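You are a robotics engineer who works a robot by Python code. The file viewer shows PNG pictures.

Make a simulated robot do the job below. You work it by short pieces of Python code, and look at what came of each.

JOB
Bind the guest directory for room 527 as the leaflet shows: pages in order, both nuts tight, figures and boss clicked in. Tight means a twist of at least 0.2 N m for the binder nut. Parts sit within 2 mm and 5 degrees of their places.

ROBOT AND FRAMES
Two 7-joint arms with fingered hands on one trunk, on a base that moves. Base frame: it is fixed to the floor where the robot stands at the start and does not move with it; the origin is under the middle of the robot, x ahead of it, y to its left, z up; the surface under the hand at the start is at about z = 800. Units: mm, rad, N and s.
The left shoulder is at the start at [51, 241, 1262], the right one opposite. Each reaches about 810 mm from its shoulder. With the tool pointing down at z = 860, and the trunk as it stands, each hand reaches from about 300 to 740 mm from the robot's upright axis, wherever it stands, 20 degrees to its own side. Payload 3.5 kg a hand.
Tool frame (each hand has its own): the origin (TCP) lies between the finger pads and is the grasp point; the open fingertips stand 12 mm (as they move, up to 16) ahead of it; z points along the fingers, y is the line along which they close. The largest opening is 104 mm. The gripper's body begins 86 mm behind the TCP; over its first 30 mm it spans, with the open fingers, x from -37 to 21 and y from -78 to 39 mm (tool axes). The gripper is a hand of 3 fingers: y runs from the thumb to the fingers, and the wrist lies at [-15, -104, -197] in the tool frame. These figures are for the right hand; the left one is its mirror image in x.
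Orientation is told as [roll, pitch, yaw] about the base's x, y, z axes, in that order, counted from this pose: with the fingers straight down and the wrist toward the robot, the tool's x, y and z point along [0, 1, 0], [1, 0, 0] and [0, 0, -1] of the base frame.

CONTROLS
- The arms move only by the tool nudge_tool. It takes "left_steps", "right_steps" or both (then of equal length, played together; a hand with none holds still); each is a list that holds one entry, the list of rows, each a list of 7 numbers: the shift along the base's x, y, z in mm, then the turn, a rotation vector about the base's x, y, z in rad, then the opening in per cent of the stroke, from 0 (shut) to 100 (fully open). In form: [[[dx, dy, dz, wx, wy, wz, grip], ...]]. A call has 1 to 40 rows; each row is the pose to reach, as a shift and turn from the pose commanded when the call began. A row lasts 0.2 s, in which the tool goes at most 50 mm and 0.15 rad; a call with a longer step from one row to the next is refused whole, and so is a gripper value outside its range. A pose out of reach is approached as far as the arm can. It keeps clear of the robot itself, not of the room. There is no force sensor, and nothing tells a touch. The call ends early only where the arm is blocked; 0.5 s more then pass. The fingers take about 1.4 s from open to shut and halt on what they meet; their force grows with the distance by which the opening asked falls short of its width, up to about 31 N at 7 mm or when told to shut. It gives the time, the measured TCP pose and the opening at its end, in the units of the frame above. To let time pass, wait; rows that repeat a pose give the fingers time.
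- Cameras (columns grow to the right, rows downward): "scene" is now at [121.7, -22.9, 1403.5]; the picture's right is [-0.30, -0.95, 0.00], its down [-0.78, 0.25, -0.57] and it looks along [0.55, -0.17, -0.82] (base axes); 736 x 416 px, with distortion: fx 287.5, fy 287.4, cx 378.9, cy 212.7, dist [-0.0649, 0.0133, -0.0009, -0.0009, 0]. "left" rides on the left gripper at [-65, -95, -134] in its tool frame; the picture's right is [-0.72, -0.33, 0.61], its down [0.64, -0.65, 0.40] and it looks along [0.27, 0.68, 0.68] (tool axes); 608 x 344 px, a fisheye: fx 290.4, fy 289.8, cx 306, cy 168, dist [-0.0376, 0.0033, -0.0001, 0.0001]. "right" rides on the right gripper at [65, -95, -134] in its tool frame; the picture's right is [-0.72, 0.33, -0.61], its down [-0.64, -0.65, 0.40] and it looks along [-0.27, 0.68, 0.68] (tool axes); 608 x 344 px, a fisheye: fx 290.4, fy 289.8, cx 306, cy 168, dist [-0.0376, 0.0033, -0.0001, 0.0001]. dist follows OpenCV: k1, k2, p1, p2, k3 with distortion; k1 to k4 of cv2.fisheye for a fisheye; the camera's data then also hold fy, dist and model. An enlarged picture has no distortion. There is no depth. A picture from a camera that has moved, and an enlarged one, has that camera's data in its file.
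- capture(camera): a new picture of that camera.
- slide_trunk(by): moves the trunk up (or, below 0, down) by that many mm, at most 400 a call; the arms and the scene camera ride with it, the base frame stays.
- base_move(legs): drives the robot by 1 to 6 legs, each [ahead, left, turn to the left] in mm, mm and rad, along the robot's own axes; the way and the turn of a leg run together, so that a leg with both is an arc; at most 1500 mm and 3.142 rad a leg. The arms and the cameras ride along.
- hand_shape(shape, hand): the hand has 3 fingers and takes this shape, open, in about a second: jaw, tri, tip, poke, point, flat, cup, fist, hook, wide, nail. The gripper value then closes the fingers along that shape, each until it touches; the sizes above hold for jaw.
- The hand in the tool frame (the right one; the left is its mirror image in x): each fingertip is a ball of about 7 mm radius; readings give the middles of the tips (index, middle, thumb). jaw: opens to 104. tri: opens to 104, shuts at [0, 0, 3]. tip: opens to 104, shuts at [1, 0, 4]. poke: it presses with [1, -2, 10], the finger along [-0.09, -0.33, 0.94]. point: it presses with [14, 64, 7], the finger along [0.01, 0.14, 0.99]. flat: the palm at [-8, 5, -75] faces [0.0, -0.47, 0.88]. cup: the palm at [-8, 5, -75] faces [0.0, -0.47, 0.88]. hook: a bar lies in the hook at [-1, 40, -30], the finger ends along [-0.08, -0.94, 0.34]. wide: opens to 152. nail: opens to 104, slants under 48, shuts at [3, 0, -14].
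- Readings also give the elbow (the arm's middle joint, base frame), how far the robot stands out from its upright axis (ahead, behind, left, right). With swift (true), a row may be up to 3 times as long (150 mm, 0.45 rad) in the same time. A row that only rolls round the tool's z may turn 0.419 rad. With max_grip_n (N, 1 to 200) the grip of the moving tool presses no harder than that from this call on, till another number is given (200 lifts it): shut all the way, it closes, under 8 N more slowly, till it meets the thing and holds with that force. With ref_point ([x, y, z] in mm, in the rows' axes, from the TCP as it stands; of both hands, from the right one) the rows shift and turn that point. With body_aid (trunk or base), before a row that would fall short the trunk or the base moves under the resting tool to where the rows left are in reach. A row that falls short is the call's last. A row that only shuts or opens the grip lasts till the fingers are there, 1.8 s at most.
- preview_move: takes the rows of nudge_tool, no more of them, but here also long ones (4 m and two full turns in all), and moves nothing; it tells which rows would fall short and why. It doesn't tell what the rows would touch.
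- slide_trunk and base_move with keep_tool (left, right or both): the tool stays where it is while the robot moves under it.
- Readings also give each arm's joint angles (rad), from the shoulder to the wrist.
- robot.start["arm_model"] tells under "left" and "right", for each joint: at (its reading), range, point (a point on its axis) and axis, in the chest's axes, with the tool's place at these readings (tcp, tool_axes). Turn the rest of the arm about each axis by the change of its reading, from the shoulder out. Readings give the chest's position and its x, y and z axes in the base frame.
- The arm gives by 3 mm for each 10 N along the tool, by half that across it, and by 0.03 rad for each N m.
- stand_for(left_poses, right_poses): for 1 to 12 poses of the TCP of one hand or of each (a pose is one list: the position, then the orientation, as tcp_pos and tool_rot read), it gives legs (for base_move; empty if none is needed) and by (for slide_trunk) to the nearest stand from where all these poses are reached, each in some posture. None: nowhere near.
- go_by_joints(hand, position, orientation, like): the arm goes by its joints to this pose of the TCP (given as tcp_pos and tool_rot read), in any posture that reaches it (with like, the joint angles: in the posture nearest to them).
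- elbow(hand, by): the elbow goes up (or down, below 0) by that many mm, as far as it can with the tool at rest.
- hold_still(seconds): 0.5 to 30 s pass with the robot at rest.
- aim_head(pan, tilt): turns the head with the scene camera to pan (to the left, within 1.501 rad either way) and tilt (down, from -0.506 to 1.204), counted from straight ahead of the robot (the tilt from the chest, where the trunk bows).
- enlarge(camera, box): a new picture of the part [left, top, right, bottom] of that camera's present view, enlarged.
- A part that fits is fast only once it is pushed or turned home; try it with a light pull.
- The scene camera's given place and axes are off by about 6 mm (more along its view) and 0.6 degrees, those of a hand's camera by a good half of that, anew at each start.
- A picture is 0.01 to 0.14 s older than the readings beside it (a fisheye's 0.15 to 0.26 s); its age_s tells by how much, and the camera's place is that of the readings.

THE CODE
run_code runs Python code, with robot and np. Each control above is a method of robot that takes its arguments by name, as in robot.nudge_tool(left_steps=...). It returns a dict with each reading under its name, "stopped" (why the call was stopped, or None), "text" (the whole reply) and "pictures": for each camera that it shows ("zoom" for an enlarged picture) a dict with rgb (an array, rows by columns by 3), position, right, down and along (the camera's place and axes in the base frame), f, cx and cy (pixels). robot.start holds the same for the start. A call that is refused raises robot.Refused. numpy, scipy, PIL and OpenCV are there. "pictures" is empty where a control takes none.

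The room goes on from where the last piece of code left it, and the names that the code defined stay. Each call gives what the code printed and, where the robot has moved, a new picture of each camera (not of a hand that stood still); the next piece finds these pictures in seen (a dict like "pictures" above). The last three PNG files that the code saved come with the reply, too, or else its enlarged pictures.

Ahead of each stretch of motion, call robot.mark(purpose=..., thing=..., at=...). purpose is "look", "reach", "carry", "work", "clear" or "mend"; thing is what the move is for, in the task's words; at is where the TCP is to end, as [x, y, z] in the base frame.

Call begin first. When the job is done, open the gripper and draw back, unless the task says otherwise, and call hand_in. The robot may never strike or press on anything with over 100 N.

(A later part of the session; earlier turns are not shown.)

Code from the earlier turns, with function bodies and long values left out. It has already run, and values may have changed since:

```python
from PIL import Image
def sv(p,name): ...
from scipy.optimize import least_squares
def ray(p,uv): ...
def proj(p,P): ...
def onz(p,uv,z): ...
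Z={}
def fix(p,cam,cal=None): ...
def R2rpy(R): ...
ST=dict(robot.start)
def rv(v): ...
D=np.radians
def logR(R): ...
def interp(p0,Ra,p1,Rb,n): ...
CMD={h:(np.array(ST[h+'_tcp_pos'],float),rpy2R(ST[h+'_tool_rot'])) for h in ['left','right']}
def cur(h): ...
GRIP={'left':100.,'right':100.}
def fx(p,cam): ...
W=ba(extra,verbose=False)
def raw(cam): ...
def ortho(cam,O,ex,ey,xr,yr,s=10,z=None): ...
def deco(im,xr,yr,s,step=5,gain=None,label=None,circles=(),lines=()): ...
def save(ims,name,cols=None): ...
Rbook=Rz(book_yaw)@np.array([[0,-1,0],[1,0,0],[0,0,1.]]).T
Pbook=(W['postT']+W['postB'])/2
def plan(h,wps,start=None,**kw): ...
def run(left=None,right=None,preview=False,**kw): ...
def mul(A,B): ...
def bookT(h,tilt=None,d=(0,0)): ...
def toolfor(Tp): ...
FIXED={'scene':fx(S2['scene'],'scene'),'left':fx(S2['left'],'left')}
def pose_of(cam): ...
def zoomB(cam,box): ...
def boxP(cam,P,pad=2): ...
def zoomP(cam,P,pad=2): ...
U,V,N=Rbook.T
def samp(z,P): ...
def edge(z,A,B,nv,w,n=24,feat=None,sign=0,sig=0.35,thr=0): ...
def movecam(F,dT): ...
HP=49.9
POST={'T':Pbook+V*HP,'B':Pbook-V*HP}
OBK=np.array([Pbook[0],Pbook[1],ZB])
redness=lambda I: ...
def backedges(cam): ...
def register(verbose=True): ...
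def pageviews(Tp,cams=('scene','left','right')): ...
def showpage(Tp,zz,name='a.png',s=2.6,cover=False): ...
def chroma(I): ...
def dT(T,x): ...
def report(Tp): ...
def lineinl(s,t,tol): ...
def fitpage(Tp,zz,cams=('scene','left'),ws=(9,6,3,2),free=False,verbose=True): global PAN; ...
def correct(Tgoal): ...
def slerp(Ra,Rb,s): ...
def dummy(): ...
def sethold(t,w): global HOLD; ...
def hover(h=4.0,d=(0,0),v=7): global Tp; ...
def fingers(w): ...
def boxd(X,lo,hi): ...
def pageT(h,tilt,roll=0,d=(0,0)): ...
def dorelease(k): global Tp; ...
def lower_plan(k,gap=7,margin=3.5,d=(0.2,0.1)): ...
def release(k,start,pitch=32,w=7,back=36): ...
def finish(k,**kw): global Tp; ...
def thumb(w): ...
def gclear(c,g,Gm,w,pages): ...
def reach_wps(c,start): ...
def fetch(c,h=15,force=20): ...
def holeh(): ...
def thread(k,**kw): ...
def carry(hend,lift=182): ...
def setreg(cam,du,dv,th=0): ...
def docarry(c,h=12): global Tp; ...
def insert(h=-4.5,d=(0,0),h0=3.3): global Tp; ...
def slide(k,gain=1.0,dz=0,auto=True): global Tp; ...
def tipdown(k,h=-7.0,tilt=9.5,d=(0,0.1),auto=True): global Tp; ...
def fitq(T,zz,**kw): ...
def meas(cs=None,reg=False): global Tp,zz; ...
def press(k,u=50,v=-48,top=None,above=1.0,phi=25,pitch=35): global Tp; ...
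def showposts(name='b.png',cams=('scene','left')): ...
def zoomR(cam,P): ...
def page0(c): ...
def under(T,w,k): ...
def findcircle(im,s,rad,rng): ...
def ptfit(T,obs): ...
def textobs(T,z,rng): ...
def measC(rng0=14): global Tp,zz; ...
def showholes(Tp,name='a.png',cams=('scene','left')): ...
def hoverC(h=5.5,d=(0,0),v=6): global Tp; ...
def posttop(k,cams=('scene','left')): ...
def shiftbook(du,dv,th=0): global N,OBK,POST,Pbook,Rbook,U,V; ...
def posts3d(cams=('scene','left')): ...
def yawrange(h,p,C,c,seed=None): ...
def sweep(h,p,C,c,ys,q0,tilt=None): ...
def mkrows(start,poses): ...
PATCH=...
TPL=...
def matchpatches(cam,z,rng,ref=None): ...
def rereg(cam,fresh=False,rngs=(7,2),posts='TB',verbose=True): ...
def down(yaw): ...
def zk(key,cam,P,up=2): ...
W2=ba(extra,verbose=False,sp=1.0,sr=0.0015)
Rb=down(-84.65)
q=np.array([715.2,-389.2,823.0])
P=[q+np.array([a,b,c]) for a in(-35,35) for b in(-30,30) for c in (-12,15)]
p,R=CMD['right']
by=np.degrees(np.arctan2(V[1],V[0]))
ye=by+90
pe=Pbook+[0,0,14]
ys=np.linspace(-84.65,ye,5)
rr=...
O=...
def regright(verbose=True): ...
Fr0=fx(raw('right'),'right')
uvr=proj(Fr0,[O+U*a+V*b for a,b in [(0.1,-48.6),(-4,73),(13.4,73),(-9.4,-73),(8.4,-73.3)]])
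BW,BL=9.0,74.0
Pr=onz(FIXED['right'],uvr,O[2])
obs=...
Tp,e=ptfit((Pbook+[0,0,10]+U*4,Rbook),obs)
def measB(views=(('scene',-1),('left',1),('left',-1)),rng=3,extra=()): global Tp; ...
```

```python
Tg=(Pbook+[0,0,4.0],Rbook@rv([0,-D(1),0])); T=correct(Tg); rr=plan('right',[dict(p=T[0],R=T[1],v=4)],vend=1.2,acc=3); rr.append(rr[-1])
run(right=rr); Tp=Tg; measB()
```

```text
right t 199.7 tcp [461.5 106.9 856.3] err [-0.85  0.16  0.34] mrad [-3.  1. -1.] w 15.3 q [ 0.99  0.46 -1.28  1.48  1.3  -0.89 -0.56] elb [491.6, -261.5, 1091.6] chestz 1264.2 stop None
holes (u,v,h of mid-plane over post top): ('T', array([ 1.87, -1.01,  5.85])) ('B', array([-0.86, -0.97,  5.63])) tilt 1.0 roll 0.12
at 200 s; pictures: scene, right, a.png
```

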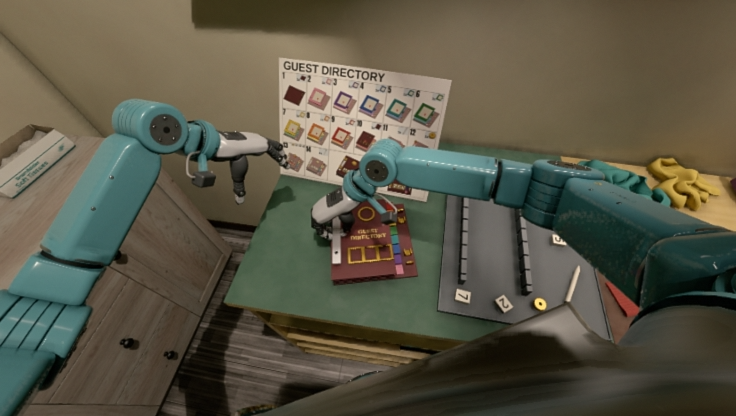

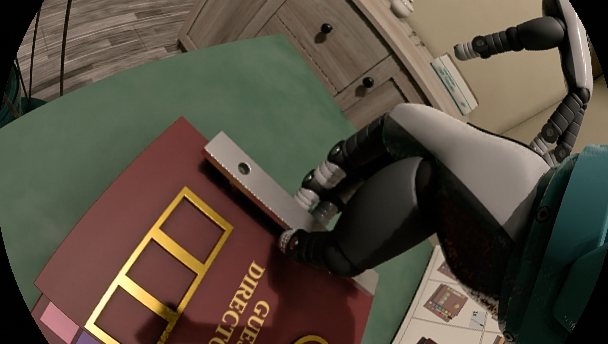

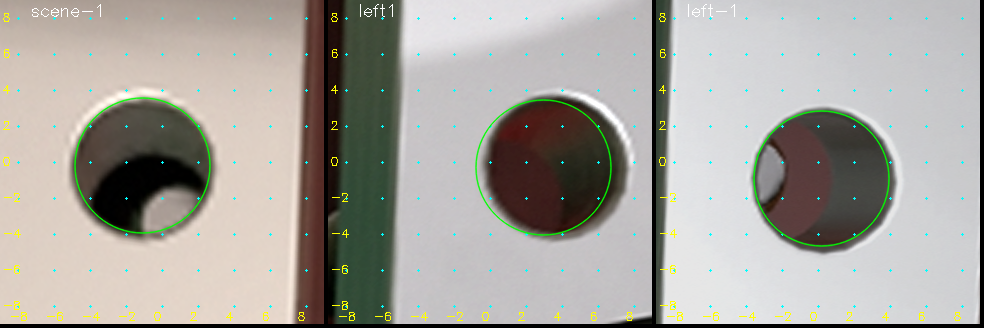

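```python
measB(); print(ST['right_fingertips'])
Tg=(Pbook+[0,0,3.3],Rbook@rv([0,-D(1),0])); T=correct(Tg); s=CMD['right']
L=[(p,R,0) for p,R in interp(*s,*T,3)]; L+=[(T[0]-[0,0,z],T[1],0) for z in (0.7,2,3.5,5)]; L.append(L[-1])
run(right=mkrows(s,L)); print(ST['right_fingertips']); Tp=(Pbook+[0,0,-1],Tg[1]); measB(rng=4)
```

```text
holes (u,v,h of mid-plane over post top): ('T', array([ 2.25, -1.05,  6.27])) ('B', array([-0.89, -1.  ,  5.71])) tilt 1.0 roll 0.32
[[5.7, 11.7, 2.0], [-10.5, 11.3, 4.4], [1.2, -16.2, 2.1]]
right t 201.4 tcp [463.4 107.  847.8] err [ 0.53 -0.73 -0.46] mrad [ 2.  3. -1.] w 15.3 q [ 0.98  0.45 -1.28  1.43  1.35 -0.9  -0.64] elb [491.0, -254.2, 1089.9] chestz 1264.2 stop None
[[5.7, 11.7, 2.0], [-10.5, 11.3, 4.4], [1.2, -16.2, 2.1]]
holes (u,v,h of mid-plane over post top): ('T', array([-0.77, -0.  , -2.7 ])) ('B', array([-0.57, -0.  , -2.39])) tilt 1.0 roll -0.18
at 201 s; pictures: scene, right, a.png
```

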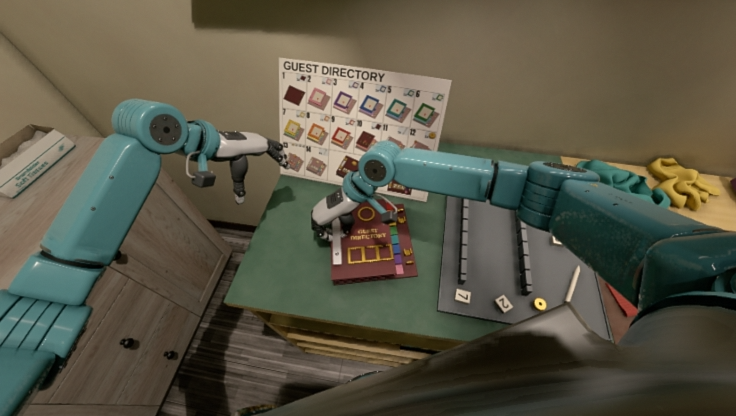

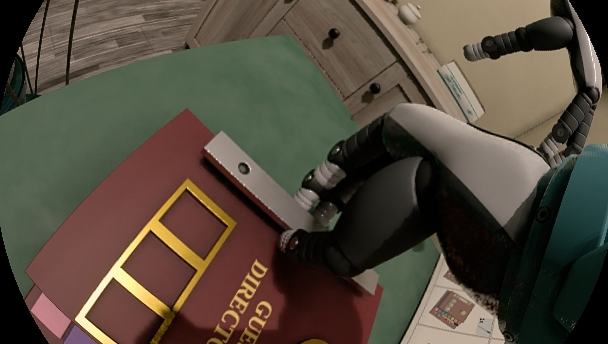

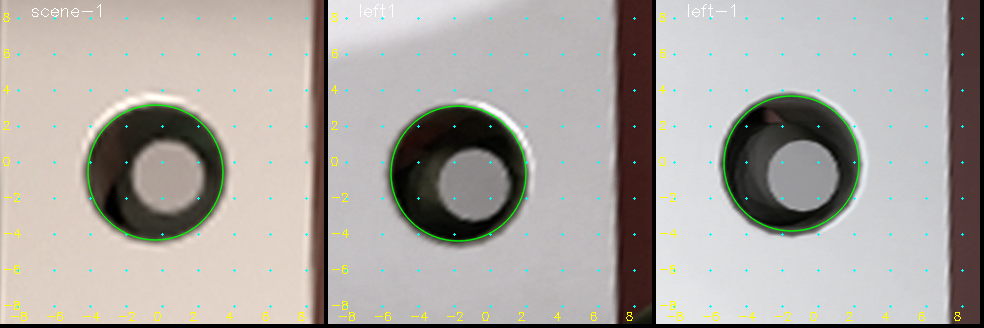

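```python
p,R=CMD['right']; p1=p+U*0.6
L=[(p+U*0.4-[0,0,1],R,0),(p1-[0,0,3],R,0),(p1-[0,0,4.6],R,0),(p1-[0,0,4.6],R,26),(p1+[0,0,0],R,28),(p1+[0,0,14],R,32),(p1+[0,0,34],R,36)]
run(right=mkrows(CMD['right'],L)); Tp=(Pbook+[0,0,-13.9],Rbook); measB(rng=4)
sv(zoomP('left',[OBK+Rbook@[a,b,h] for a in(-20,30) for b in(-90,90) for h in(20,45)]),'b.png')
```

```text
right t 204.0 tcp [463.1 106.2 881.3] err [-0.   -0.98 -0.96] mrad [ 2.  3. -1.] w 37.4 q [ 1.02  0.48 -1.26  1.52  1.35 -0.95 -0.57] elb [494.9, -260.0, 1105.1] chestz 1264.2 stop None
holes (u,v,h of mid-plane over post top): ('T', array([ -2.55,  -0.16, -10.95])) ('B', array([ 0.05, -0.04, -6.85])) tilt -0.0 roll -2.35
at 204 s; pictures: scene, right, a.png, b.png
```

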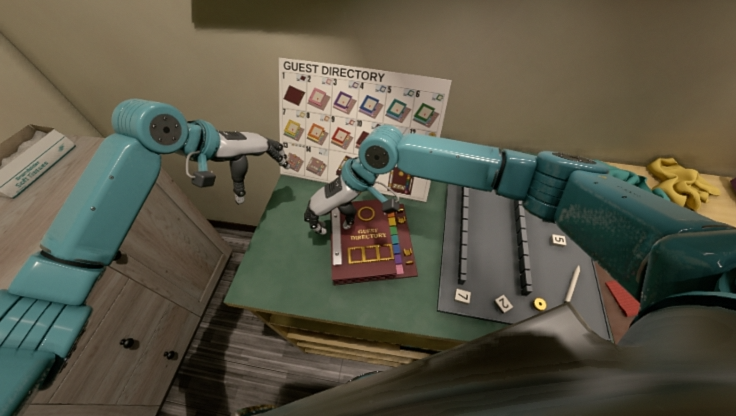

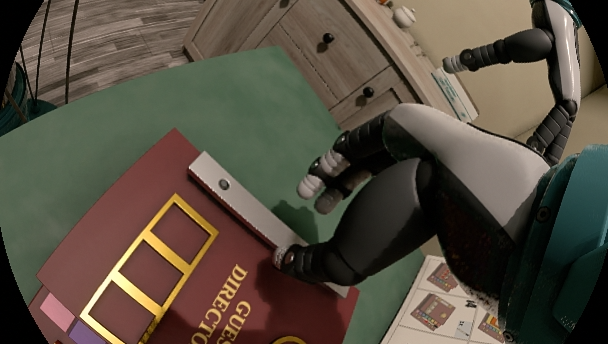

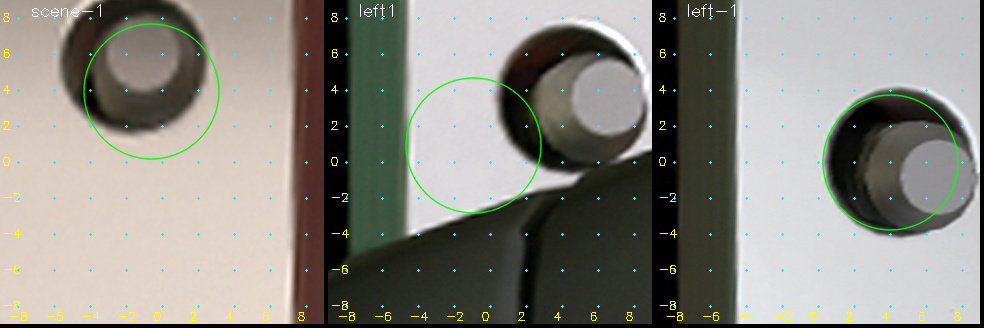

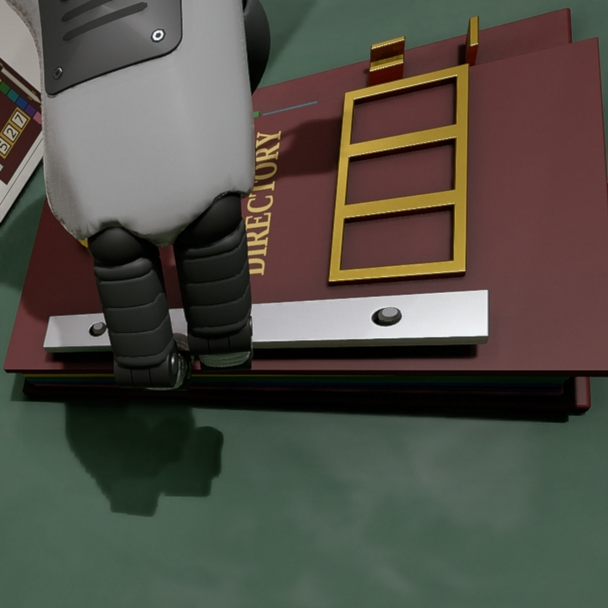

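```python
FIXED.pop('right',None)
print(CMD['right'][0],np.degrees(R2rpy(CMD['right'][1])),GRIP)
for k in 'TB': print(k,posttop(k))
Tp=(Pbook+np.array([0,0,-5.5]),Rbook.copy()); 
try: measB(rng=4)
except Exception as e: print(e)
ims=[]
for cam in ('scene','left'):
    for k in 'TB':
        z=zoomP(cam,[POST[k]+U*a+V*b+[0,0,c] for a in(-14,14) for b in(-14,14) for c in (-18,3)])
        im=Image.fromarray(z['rgb']); s=380/im.height; ims.append(np.array(im.resize((int(im.width*s),380),Image.LANCZOS)))
save(ims,'b.png',2)
sv(raw('right'),'c.png')
```

```text
[463.1  107.18 882.26] [ -0.49  -0.37 115.93] {'left': 100.0, 'right': 36.0}
T [(np.float64(0.12), np.float64(0.12)), (np.float64(-0.08), np.float64(-0.72))]
B [(np.float64(0.08), np.float64(0.12)), (np.float64(0.08), np.float64(-0.78))]
holes (u,v,h of mid-plane over post top): ('T', array([-0.63,  0.15, -4.94])) ('B', array([-0.75,  0.15, -4.18])) tilt 0.0 roll -0.43
at 204 s; pictures: a.png, b.png, c.png
```

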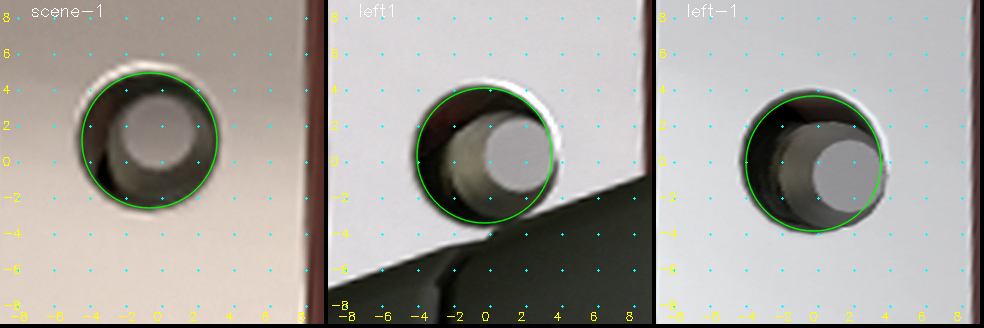

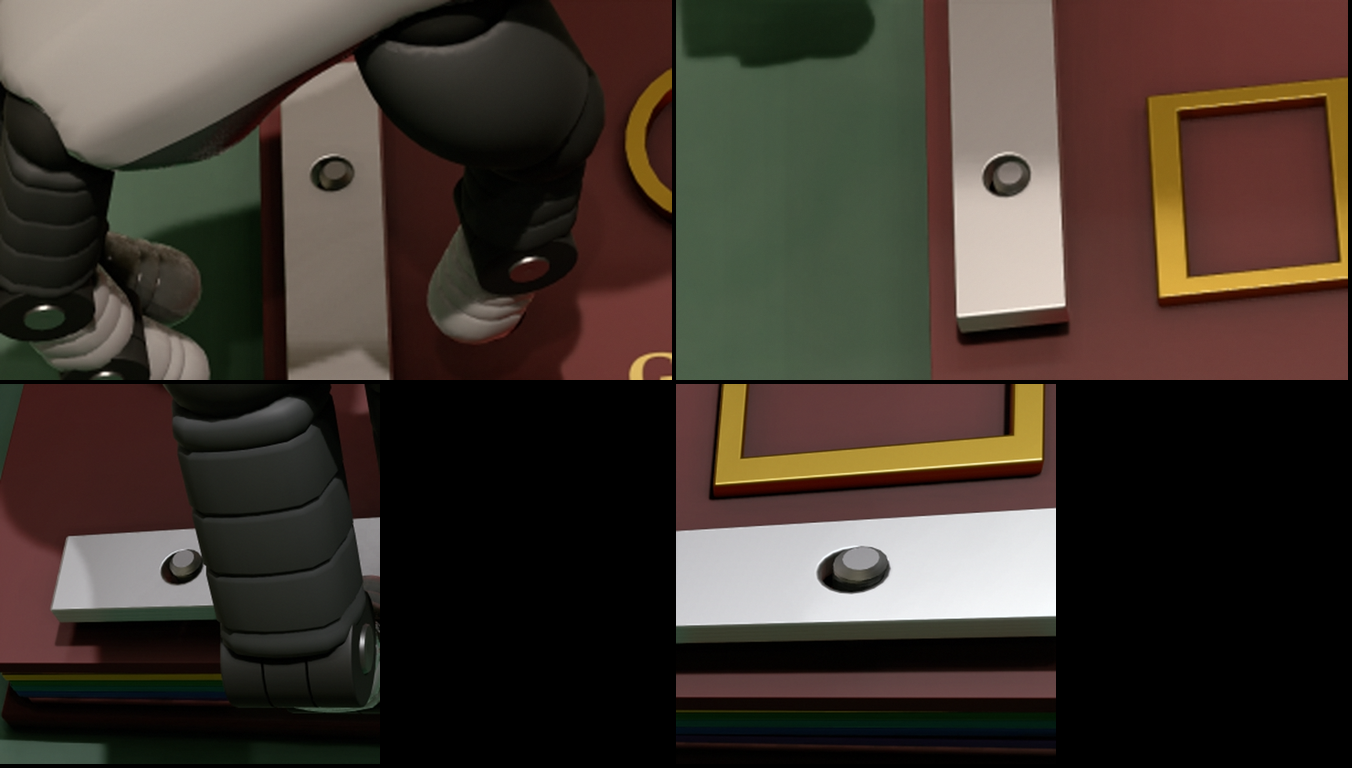

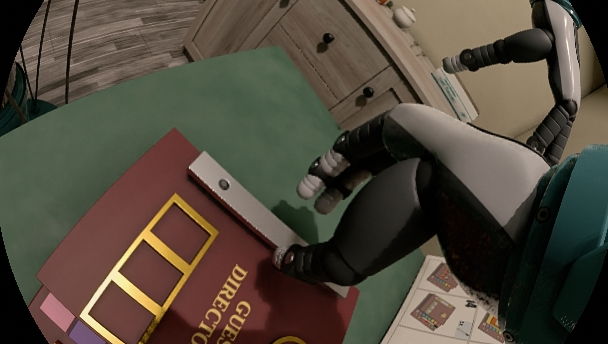

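```python
p0,R0=CMD['right']
pt=p0+U*4; pt[2]=847.5
robot.mark(purpose='mend',thing='binding bar',at=[float(x) for x in pt])
rows=plan('right',[dict(p=pt,R=R0,g=36,v=90)],vend=15)
print(len(rows),np.round(np.array(rows)[:,:3],1))
r=run(right=rows)
ims=[]
for cam in ('scene','left'):
    z=zoomP(cam,[Pbook+U*a+V*b+[0,0,c] for a in(-35,35) for b in(-25,25) for c in (-18,10)])
    im=Image.fromarray(z['rgb']); s=500/im.height; ims.append(np.array(im.resize((int(im.width*s),500),Image.LANCZOS)))
save(ims,'b.png',2)
save([deco(ortho(c,Pbook+[0,0,-4.5],U,V,(-40,40),(-30,30),8),(-40,40),(-30,30),8,5,label=c) for c in ('scene','left')],'a.png')
```

```text
2 [[  0.8  -1.8 -17.4]
 [  1.6  -3.7 -34.8]]
right t 204.9 tcp [464.2 103.  847.7] err [-0.46 -0.49  0.2 ] mrad [   2.  -11. 2023.] w 37.2 q [ 0.97  0.46 -1.27  1.44  1.35 -0.9  -0.65] elb [487.6, -257.8, 1089.6] chestz 1264.3 stop None
at 205 s; pictures: scene, right, b.png, a.png
```

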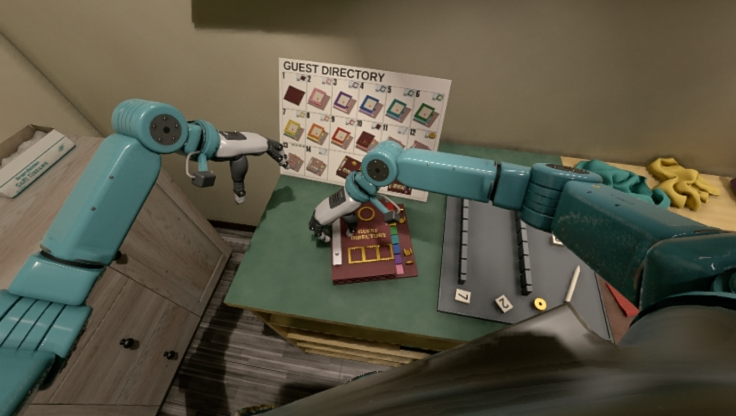

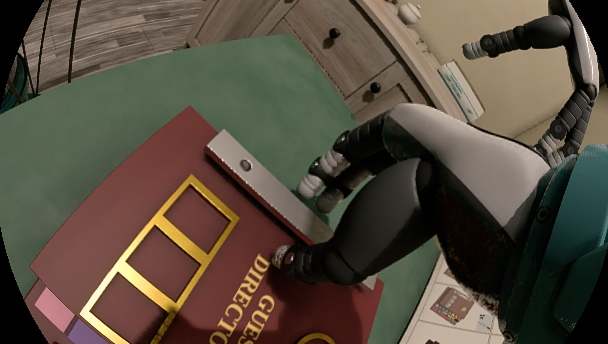

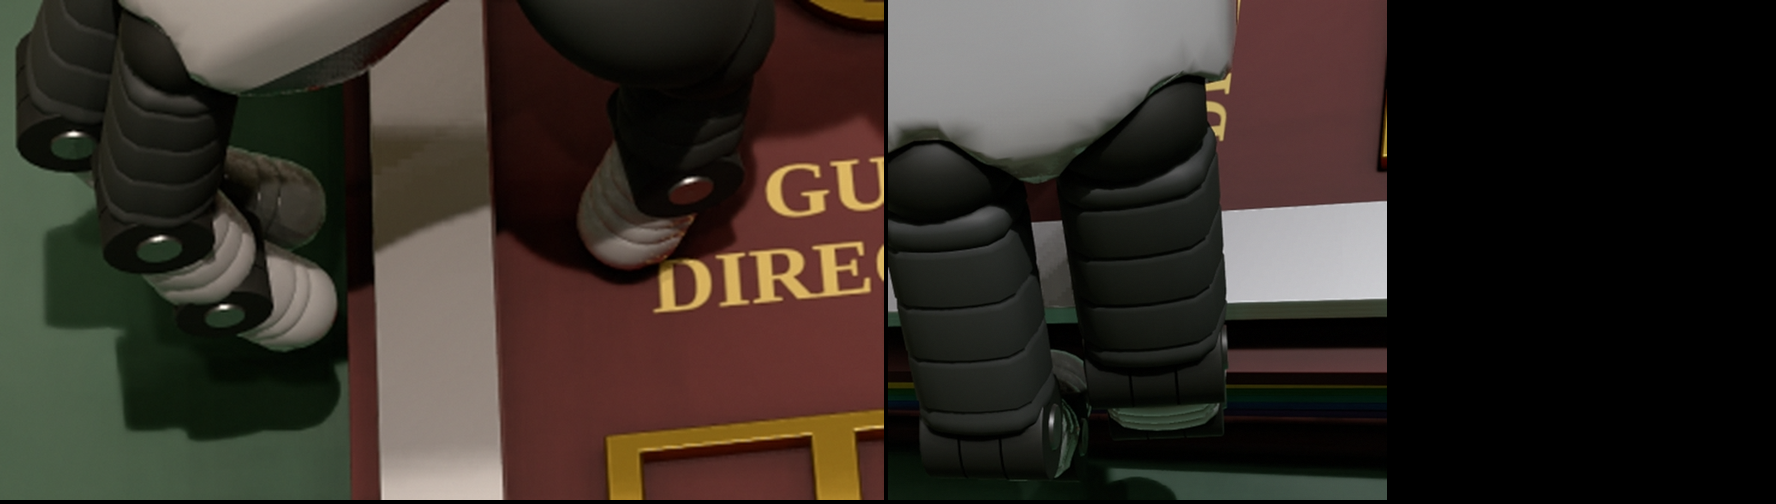

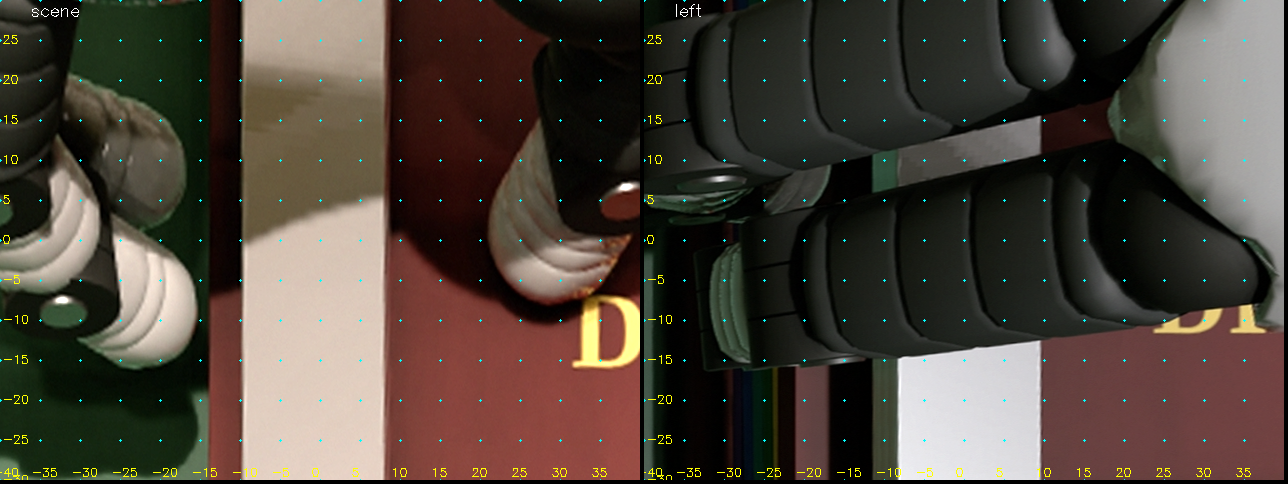

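```python
p0,R0=CMD['right']
ds=[3,5,5.8,6.4,6.9,7.2,7.2]
robot.mark(purpose='mend',thing='binding bar',at=[float(x) for x in p0+U*7.2])
r=run(right=mkrows(CMD['right'],[(p0+U*d,R0,36) for d in ds]))
def barview():
    ims=[]
    for cam,k in (('scene','B'),('left','T'),('left','B')):
        z=zoomP(cam,[POST[k]+U*a+V*b+[0,0,c] for a in(-14,14) for b in(-14,14) for c in (-18,3)])
        im=Image.fromarray(z['rgb']); s=380/im.height; ims.append(np.array(im.resize((int(im.width*s),380),Image.LANCZOS)))
    save(ims,'b.png',3)
barview()
save([deco(ortho(c,Pbook+[0,0,-4.5],U,V,(-40,40),(-30,30),8),(-40,40),(-30,30),8,5,label=c) for c in ('scene',)],'a.png')
```

```text
right t 206.3 tcp [467.4  96.4 846.7] err [-0.05 -0.46 -0.8 ] mrad [  -0.  -11. 2020.] w 37.4 q [ 0.96  0.48 -1.26  1.46  1.35 -0.9  -0.65] elb [488.3, -265.0, 1086.9] chestz 1264.2 stop None
at 206 s; pictures: scene, right, a.png
```

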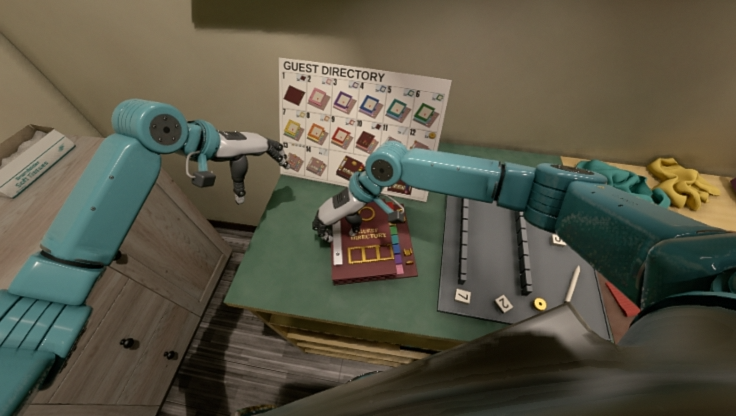

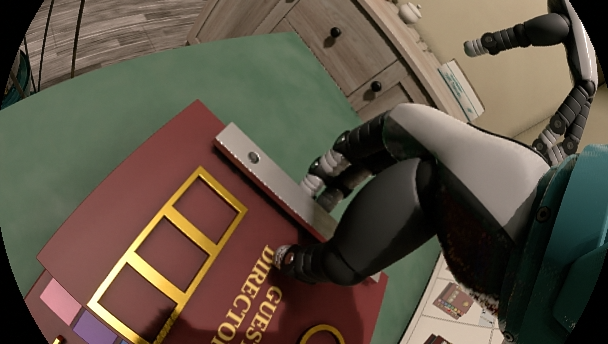

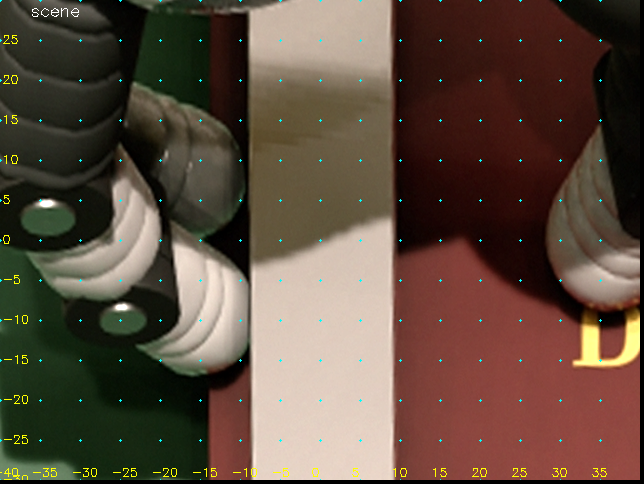

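View b.png

```text
The path b.png is not an absolute path, it should start with `/`. Maybe you meant /b.png?
```

```python
Tp=(Pbook+np.array([0,0,-5.]),Rbook.copy()); measB(rng=4)
ims=[]
for cam,k in (('scene','B'),('left','T'),('left','B')):
    z=zoomP(cam,[POST[k]+U*a+V*b+[0,0,c] for a in(-14,14) for b in(-14,14) for c in (-18,3)])
    im=Image.fromarray(z['rgb']); s=380/im.height; ims.append(np.array(im.resize((int(im.width*s),380),Image.LANCZOS)))
save(ims,'b2.png',3)
z=zoomR('right',[POST['B']+U*a+V*b+[0,0,c] for a in(-14,14) for b in(-28,14) for c in (-18,3)]); Image.fromarray(z['rgb']).resize((z['rgb'].shape[1]*2,z['rgb'].shape[0]*2),Image.LANCZOS).save('c.png')
```

```text
holes (u,v,h of mid-plane over post top): ('T', array([-0.01,  0.19, -5.13])) ('B', array([ 0.36,  0.19, -4.68])) tilt -0.0 roll -0.26
at 206 s; pictures: a.png, c.png
```

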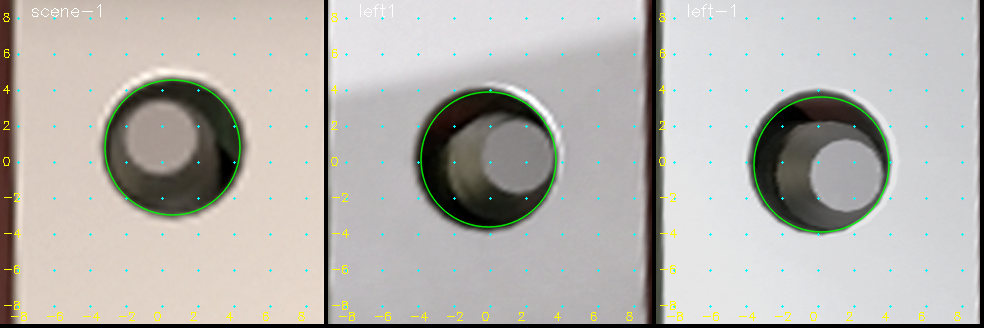

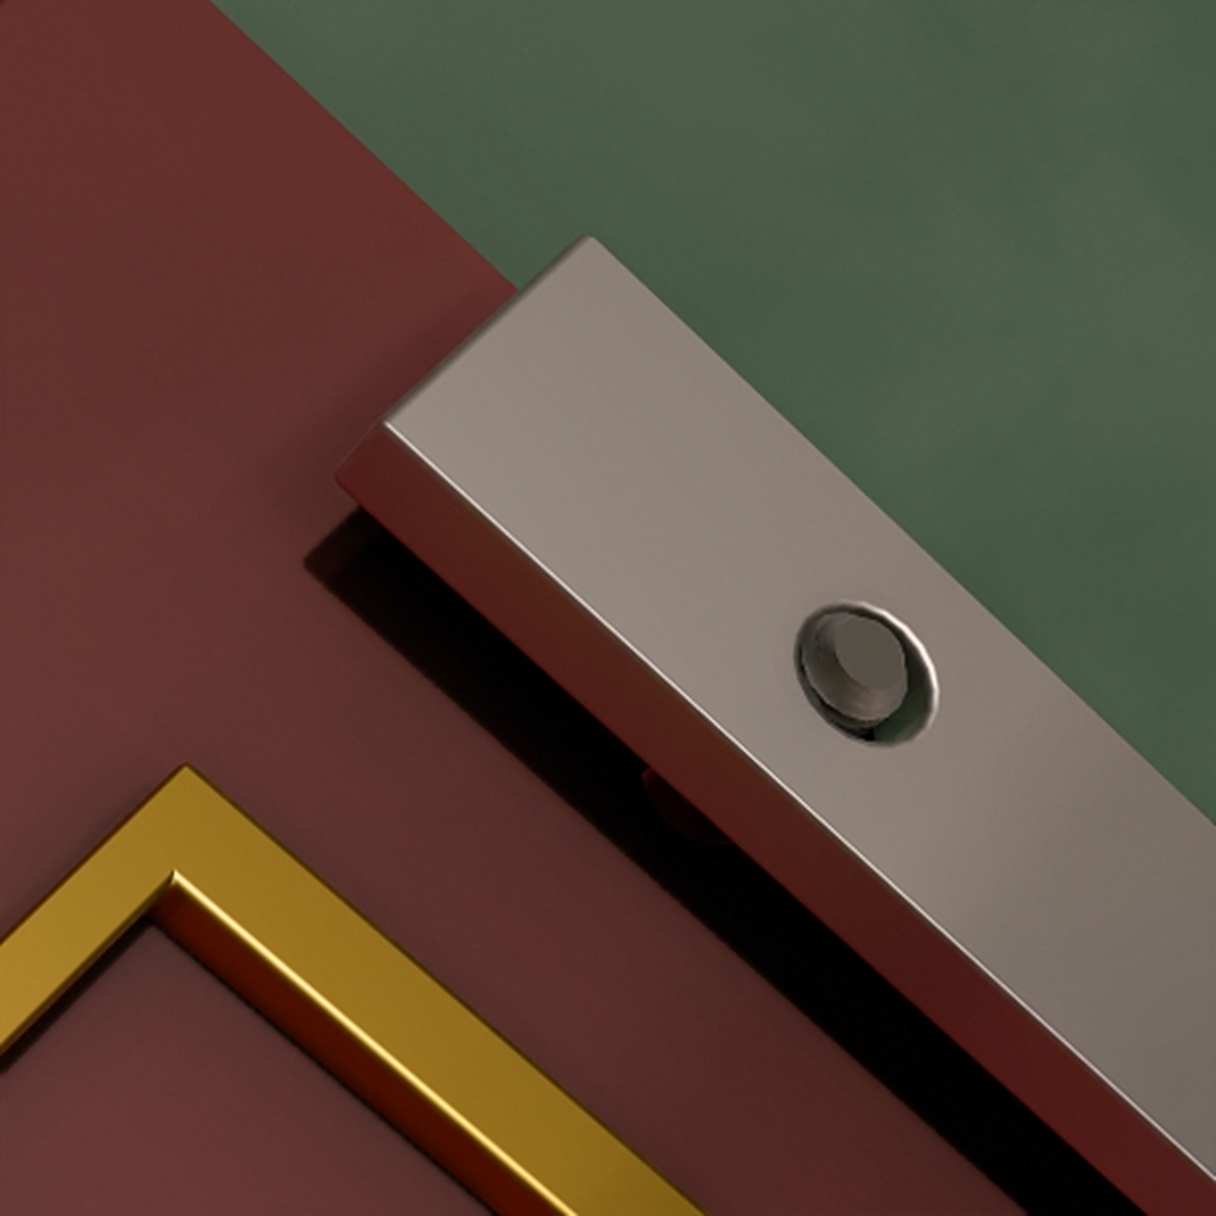

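```python
p0,R0=CMD['right']
way=[(-1,0.5,6),(4,1.5,12.5),(13,2.5,13.5),(16.3,2.5,12.5),(16.3,1.6,11.2),(16.3,0.7,10.1),(16.3,-0.2,9.0),(16.3,-1.1,7.9),(16.3,-2.0,6.8),(16.3,-2.0,6.8)]
robot.mark(purpose='mend',thing='binding bar',at=[float(x) for x in p0+Rbook@way[-1]])
r=run(right=mkrows(CMD['right'],[(p0+Rbook@np.array(w),R0,36) for w in way]))
def barview():
    ims=[]
    for cam,k in (('scene','B'),('left','T'),('left','B')):
        z=zoomP(cam,[POST[k]+U*a+V*b+[0,0,c] for a in(-14,14) for b in(-14,14) for c in (-18,3)])
        im=Image.fromarray(z['rgb']); s=380/im.height; ims.append(np.array(im.resize((int(im.width*s),380),Image.LANCZOS)))
    save(ims,'a.png',3)
barview()
```

```text
right t 208.5 tcp [471.9  81.7 854.2] err [-0.04  0.64 -0.1 ] mrad [   2.  -11. 2024.] w 37.4 q [ 0.96  0.53 -1.25  1.51  1.36 -0.92 -0.65] elb [493.5, -280.4, 1094.7] chestz 1264.2 stop None
at 209 s; pictures: scene, right
```

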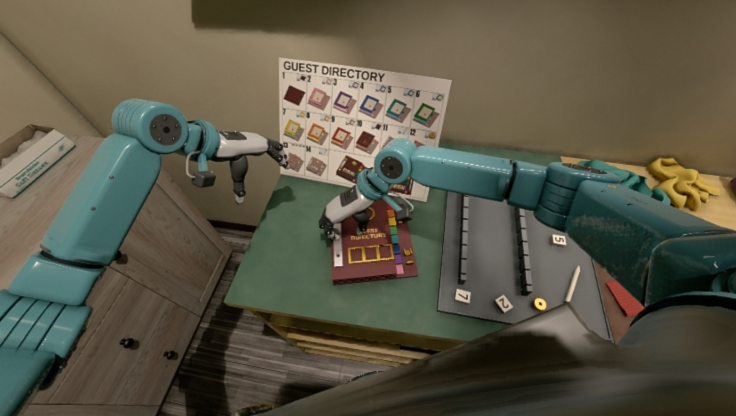

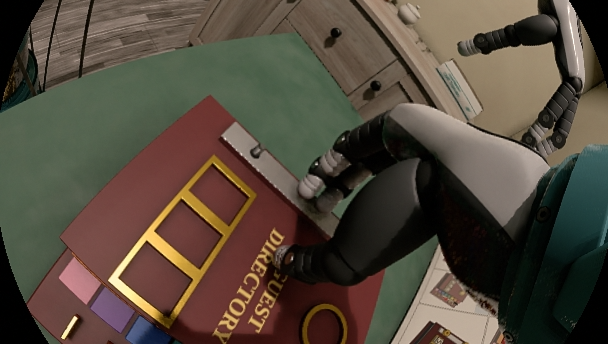

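```python
def views(items,name,H=380,cols=None):
    ims=[]
    for cam,P in items:
        z=zoomP(cam,P) if cam in FIXED else zoomR(cam,P)
        im=Image.fromarray(z['rgb']); s=min(H/im.height,1900/(cols or len(items))/im.width); ims.append(np.array(im.resize((int(im.width*s),int(im.height*s)),Image.LANCZOS)))
    save(ims,name,cols)
def cube(P,a,lo=None,hi=None):
    lo=-a if lo is None else lo; hi=a if hi is None else hi
    return [np.array(P,float)+[x,y,z] for x in(-a,a) for y in(-a,a) for z in (lo,hi)]
views([('left',cube(POST['T'],14,-18,3)),('left',cube(POST['B'],14,-18,3)),('right',cube(POST['B'],14,-18,3))],'a.png',500)
for k in 'TB': print(k,posttop(k))
Tp=(Pbook+np.array([0,0,-13.9]),Rbook.copy())
views([('scene',cube((441,-356.5,815),22)),('scene',cube(POST['B'],14,-18,3))],'b.png',450)
```

```text
T [(np.float64(0.52), np.float64(-2.98)), (np.float64(-0.08), np.float64(-0.72))]
B [(np.float64(0.28), np.float64(-0.08)), (np.float64(-0.08), np.float64(-0.72))]
at 209 s; pictures: a.png, b.png
```

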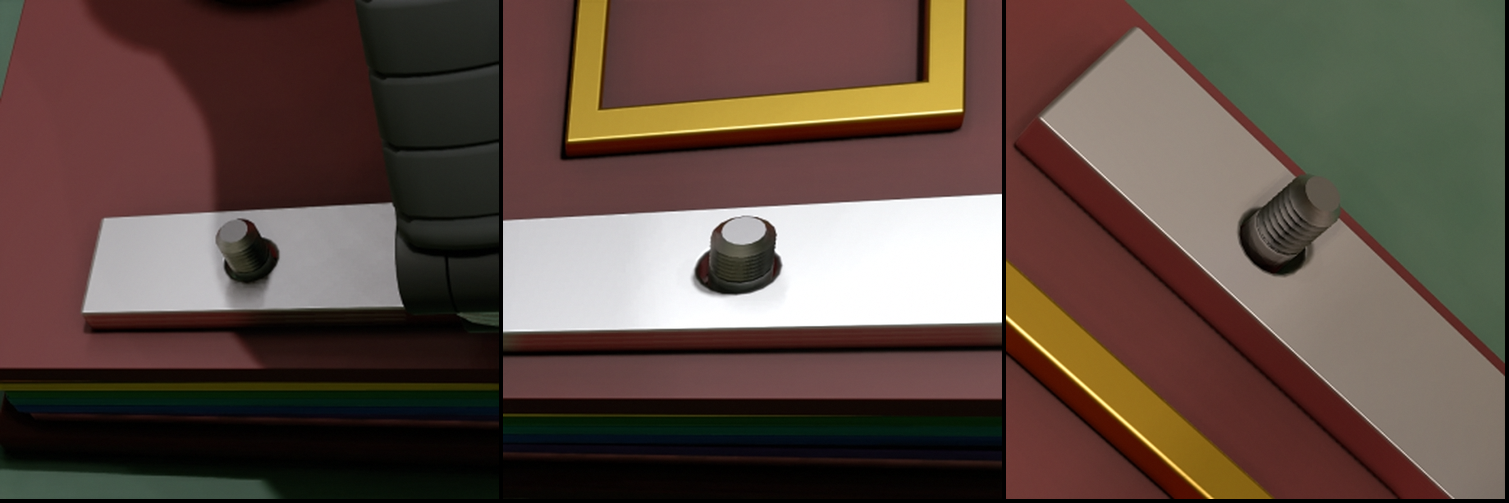

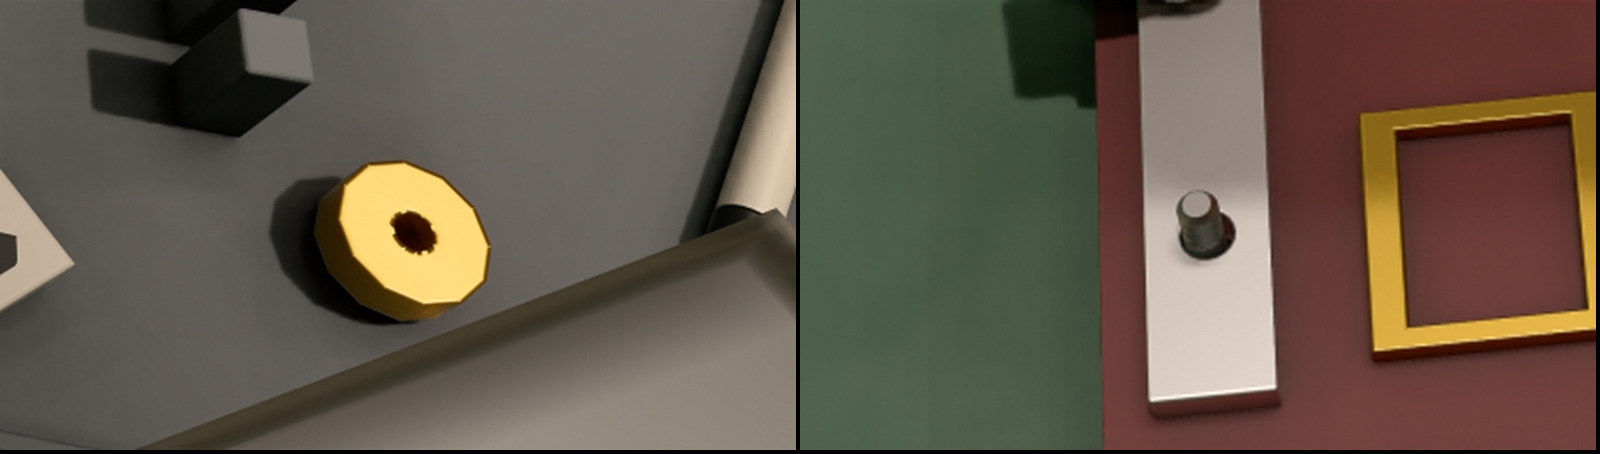

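```python
print(list(Z.keys()))
print({k:np.round(v,1) for k,v in W.items()})
z=zoomR('scene',cube((441,-356.5,815),15,-7,5)); im=Image.fromarray(z['rgb']); print(im.size); im.resize((im.width*2,im.height*2),Image.LANCZOS).save('a.png')
X=np.array([1.,0,0]);Y=np.array([0,1.,0])
save([deco(ortho('scene',np.array([441,-356.5,819.]),X,Y,(-25,25),(-25,25),14,zoomR('scene',cube((441,-356.5,815),25))),(-25,25),(-25,25),14,5,circles=[(0,0,13.5)])],'b.png')
```

```text
['s_back', 'r_back', 'l_back', 'a', 'b', 'c', 's_rack', 'r_rack', 'l_rack', 'l_rack2', 'l_rack3', 's1', 'r1', 'r1b', 's2', 'r2', 'l2', 'r3', 's3']
{'TL': array([549.1, 147.2, 805.2]), 'TR': array([622.1, -25.3, 805.3]), 'BR': array([ 437. , -102.9,  805.4]), 'BL': array([364.5,  68.7, 805.4]), 'postT': array([508.6, 113.7, 848.5]), 'postB': array([417.1,  75.1, 848.7]), 'baseT': array([509. , 113.9, 805.7]), 'baseB': array([417.4,  75.6, 805.6]), 'cover_tl': array([ 735.6, -130.2,  947.1]), 'teal_tl': array([ 701.6, -140.3,  943. ]), 'yellow_tl': array([ 666.3, -143.4,  942.7]), 'purple_tl': array([ 630.8, -146.6,  942.2]), 'red_tabl': array([ 594.8, -150.3,  960.4]), 'blue_tl': array([ 559.4, -153. ,  942.5]), 'pink_tl': array([ 523.8, -155.9,  942.8]), 'orange_tl': array([ 488.3, -159.3,  942.9]), 'green_tl': array([ 452.6, -162.8,  942.7]), 'cover_tr': array([ 754. , -331.3,  945.7]), 'teal_tr': array([ 718.6, -327.3,  941.9]), 'yellow_tr': array([ 683. , -330.8,  942. ]), 'purple_tr': array([ 647.3, -333.6,  941.6]), 'red_tr': array([ 611.5, -336.7,  941.9]), 'blue_tr': array([ 576.5, -340.2,  941.5]), 'pink_tabr': array([ 540.4, -342.4,  960.3]), 'orange_tr': array([ 504.9, -346.6,  941.9]), 'green_tr': array([ 468.9, -349.4,  941.3]), 'cover_bl': array([ 737.2, -130.2,  808.6]), 'teal_bl': array([ 702.3, -140.4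,  808.7]), 'yellow_bl': array([ 665.9, -143.5,  808.7]), 'purple_bl': array([ 631.1, -146.6,  808.8]), 'red_bl': array([ 595.4, -150.3,  808.6]), 'blue_bl': array([ 559.8, -153.5,  808.6]), 'pink_bl': array([ 524. , -156.6,  808.5]), 'orange_bl': array([ 488.7, -159.8,  808.8]), 'green_bl': array([ 452.8, -162.9,  808.8]), 'nut1': array([ 441. , -356.5,  819.6]), 'pentip': array([ 562.5, -451.5,  812.1]), 't7a': array([ 425.9, -209.8,  818.8]), 't7b': array([ 402.6, -209.6,  821.3]), 't7c': array([ 402.3, -179.7,  821.8]), 't7d': array([ 425.5, -179.9,  821.3]), 't2a': array([ 439.6, -278.6,  820.2]), 't2b': array([ 418.5, -299.3,  819.2]), 't2c': array([ 402.1, -281.3,  820.9]), 't2d': array([ 423.2, -261. ,  822.1]), 'trayFR': array([ 821.1, -468.7,  809. ]), 'trayFL': array([ 788.9, -113.5,  809. ]), 'leafBR': array([646.3, -72.3, 806. ]), 'trayNL': array([ 373.2, -149.5,  810.8]), 'trayNR': array([ 404.8, -500.3,  814. ]), 'barN': array([ 665.6, -393.6,  822. ]), 't5a': array([ 634.8, -422.7,  814. ]), 't5b': array([ 605.2, -420.6,  820.8]), 't5c': array([ 604.7, -392.6,  816.7]), 'barF': array([ 765. , -384.3,  822.8]), 'leafTR': array([ 792.9,  -66.6, 1063.9]), 'f2_0': array([ 556.4, -355.1,  963.7]), 'f2_1': array([ 557.6, -364.5,  951.7]), 'nut2': array([ 785.5, -262.3,  819.5]), 't5d': array([ 629.5, -390.4,  816.1])}
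(736, 416)
at 209 s; pictures: a.png, b.png
```

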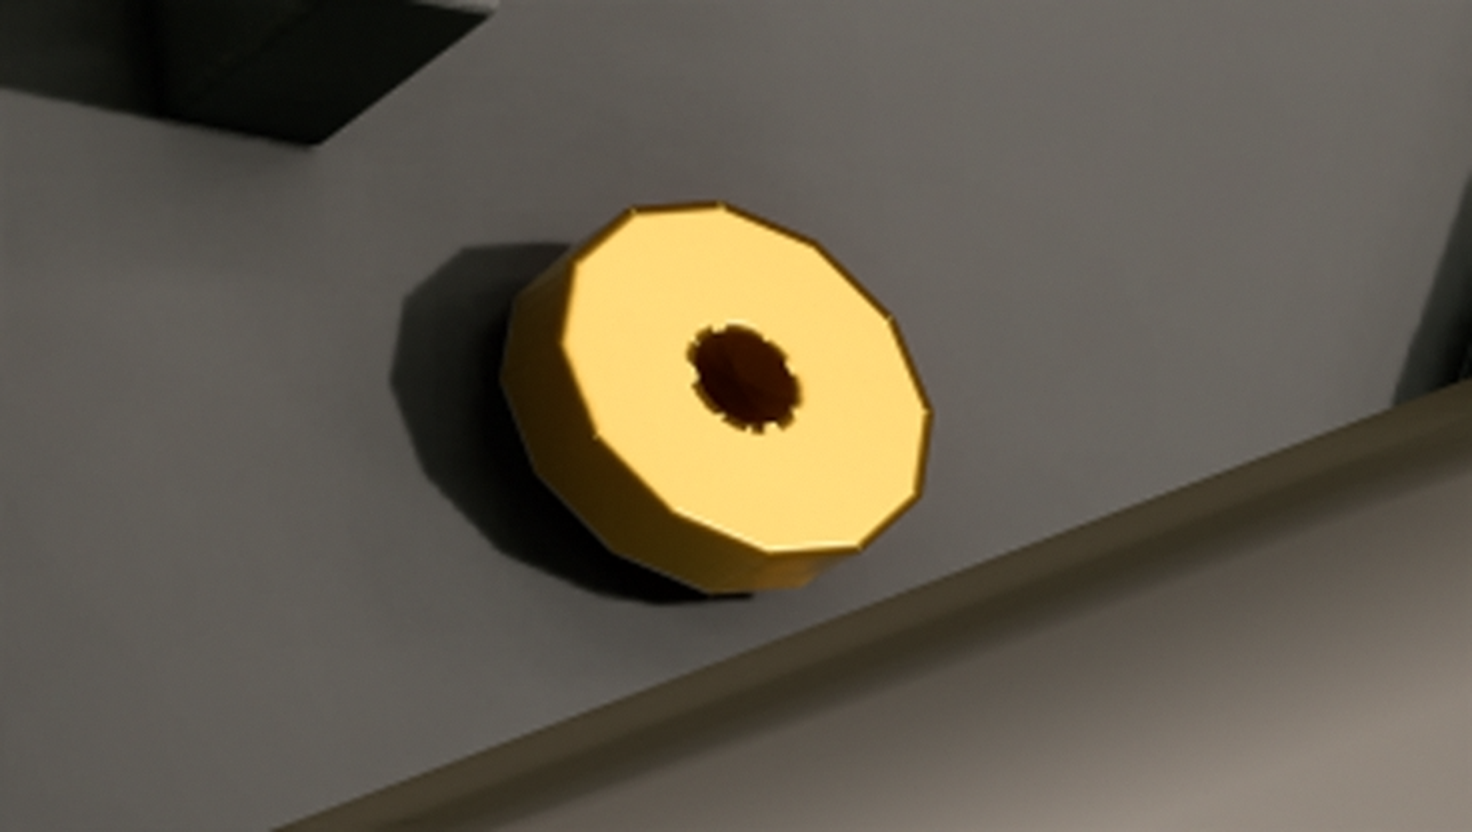

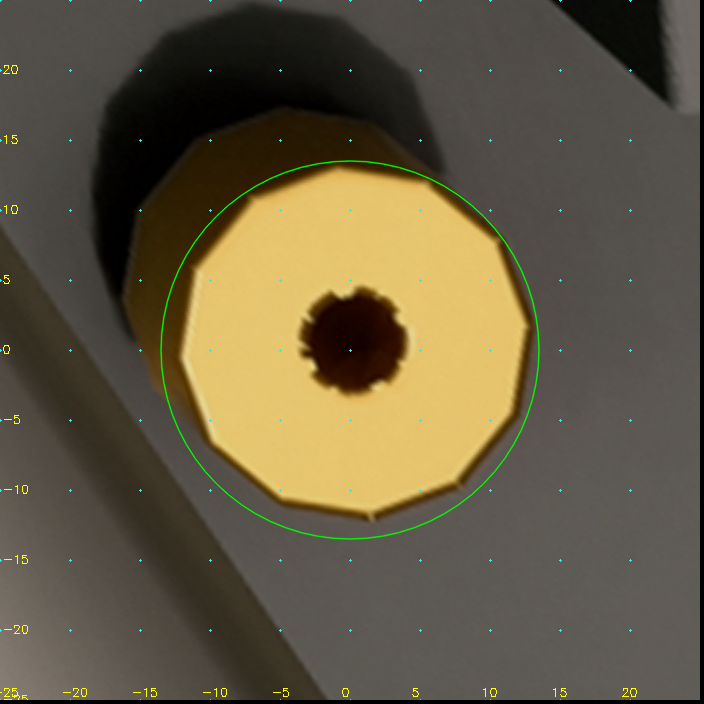

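```python
p0,R0=CMD['right']
NUT1=np.array([441.3,-355.9,819.])
pre=np.array([NUT1[0],NUT1[1],852.])
rows=plan('right',[dict(p=p0+[0,-8,42],R=R0,g=36,r=30,v=200),dict(p=pre+[0,10,42],R=down(170),g=38,r=35,v=240),dict(p=pre,R=down(170),g=38,v=120)],vend=25)
print(np.round(np.array(rows),2))
run(right=rows,preview=True)
```

```text
[[  -0.05   -6.39   30.25    0.      0.      0.     36.  ]
 [  -1.4   -27.18   41.89    0.      0.      0.14   36.09]
 [  -3.31  -53.24   41.75    0.      0.      0.32   36.22]
 [  -5.65  -85.31   41.58    0.      0.      0.55   36.37]
 [  -8.44 -123.39   41.37    0.      0.      0.82   36.55]
 [ -11.66 -167.49   41.12    0.      0.      1.13   36.76]
 [ -15.33 -217.59   40.85    0.      0.      1.48   37.  ]
 [ -18.99 -267.69   40.57    0.     -0.      1.84   37.24]
 [ -22.21 -311.78   40.33    0.     -0.      2.15   37.45]
 [ -25.   -349.86   40.12    0.     -0.      2.42   37.63]
 [ -27.34 -381.94   39.95    0.     -0.      2.65   37.79]
 [ -29.25 -408.     39.8     0.     -0.      2.83   37.91]
 [ -30.59 -429.25   27.64    0.     -0.      2.96   38.  ]
 [ -30.64 -436.96   -2.3     0.     -0.      2.97   38.  ]]
14 rows; every row is in reach
at 209 s; pictures: scene
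```

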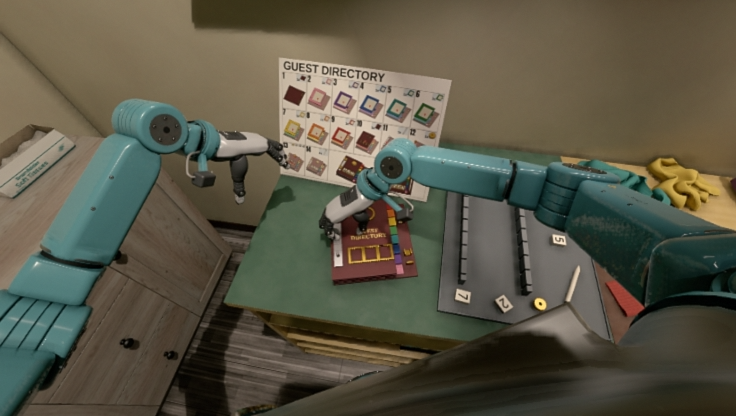

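```python
R0=np.array([[0,1,0],[1,0,0],[0,0,-1.]]).T
print(np.degrees(R2rpy(CMD['right'][1])), np.degrees(ST['right_tool_rot']), logR(cur('right')[1]@CMD['right'][1].T))
print([k for k in ST.keys()])
```

```text
[ -0.49  -0.37 115.93] [ -0.4   -0.34 115.97] [-0.  0.  0.]
['stopped', 'text', 'time', 'left_tcp_pos', 'left_tool_rot', 'left_grip_width', 'left_shape', 'left_fingertips', 'left_joint angles', 'left_elbow', 'right_tcp_pos', 'right_tool_rot', 'right_grip_width', 'right_shape', 'right_fingertips', 'right_joint angles', 'right_elbow', 'trunk travel left (down, up)', 'robot x, y, heading', 'stands out', 'chest position', 'chest axes', 'head pan, tilt', 'pictures', 'arm_model', "left joints allow a turn about the tool's z of", "right joints allow a turn about the tool's z of"]
at 209 s; pictures: none, as the robot has not moved
```

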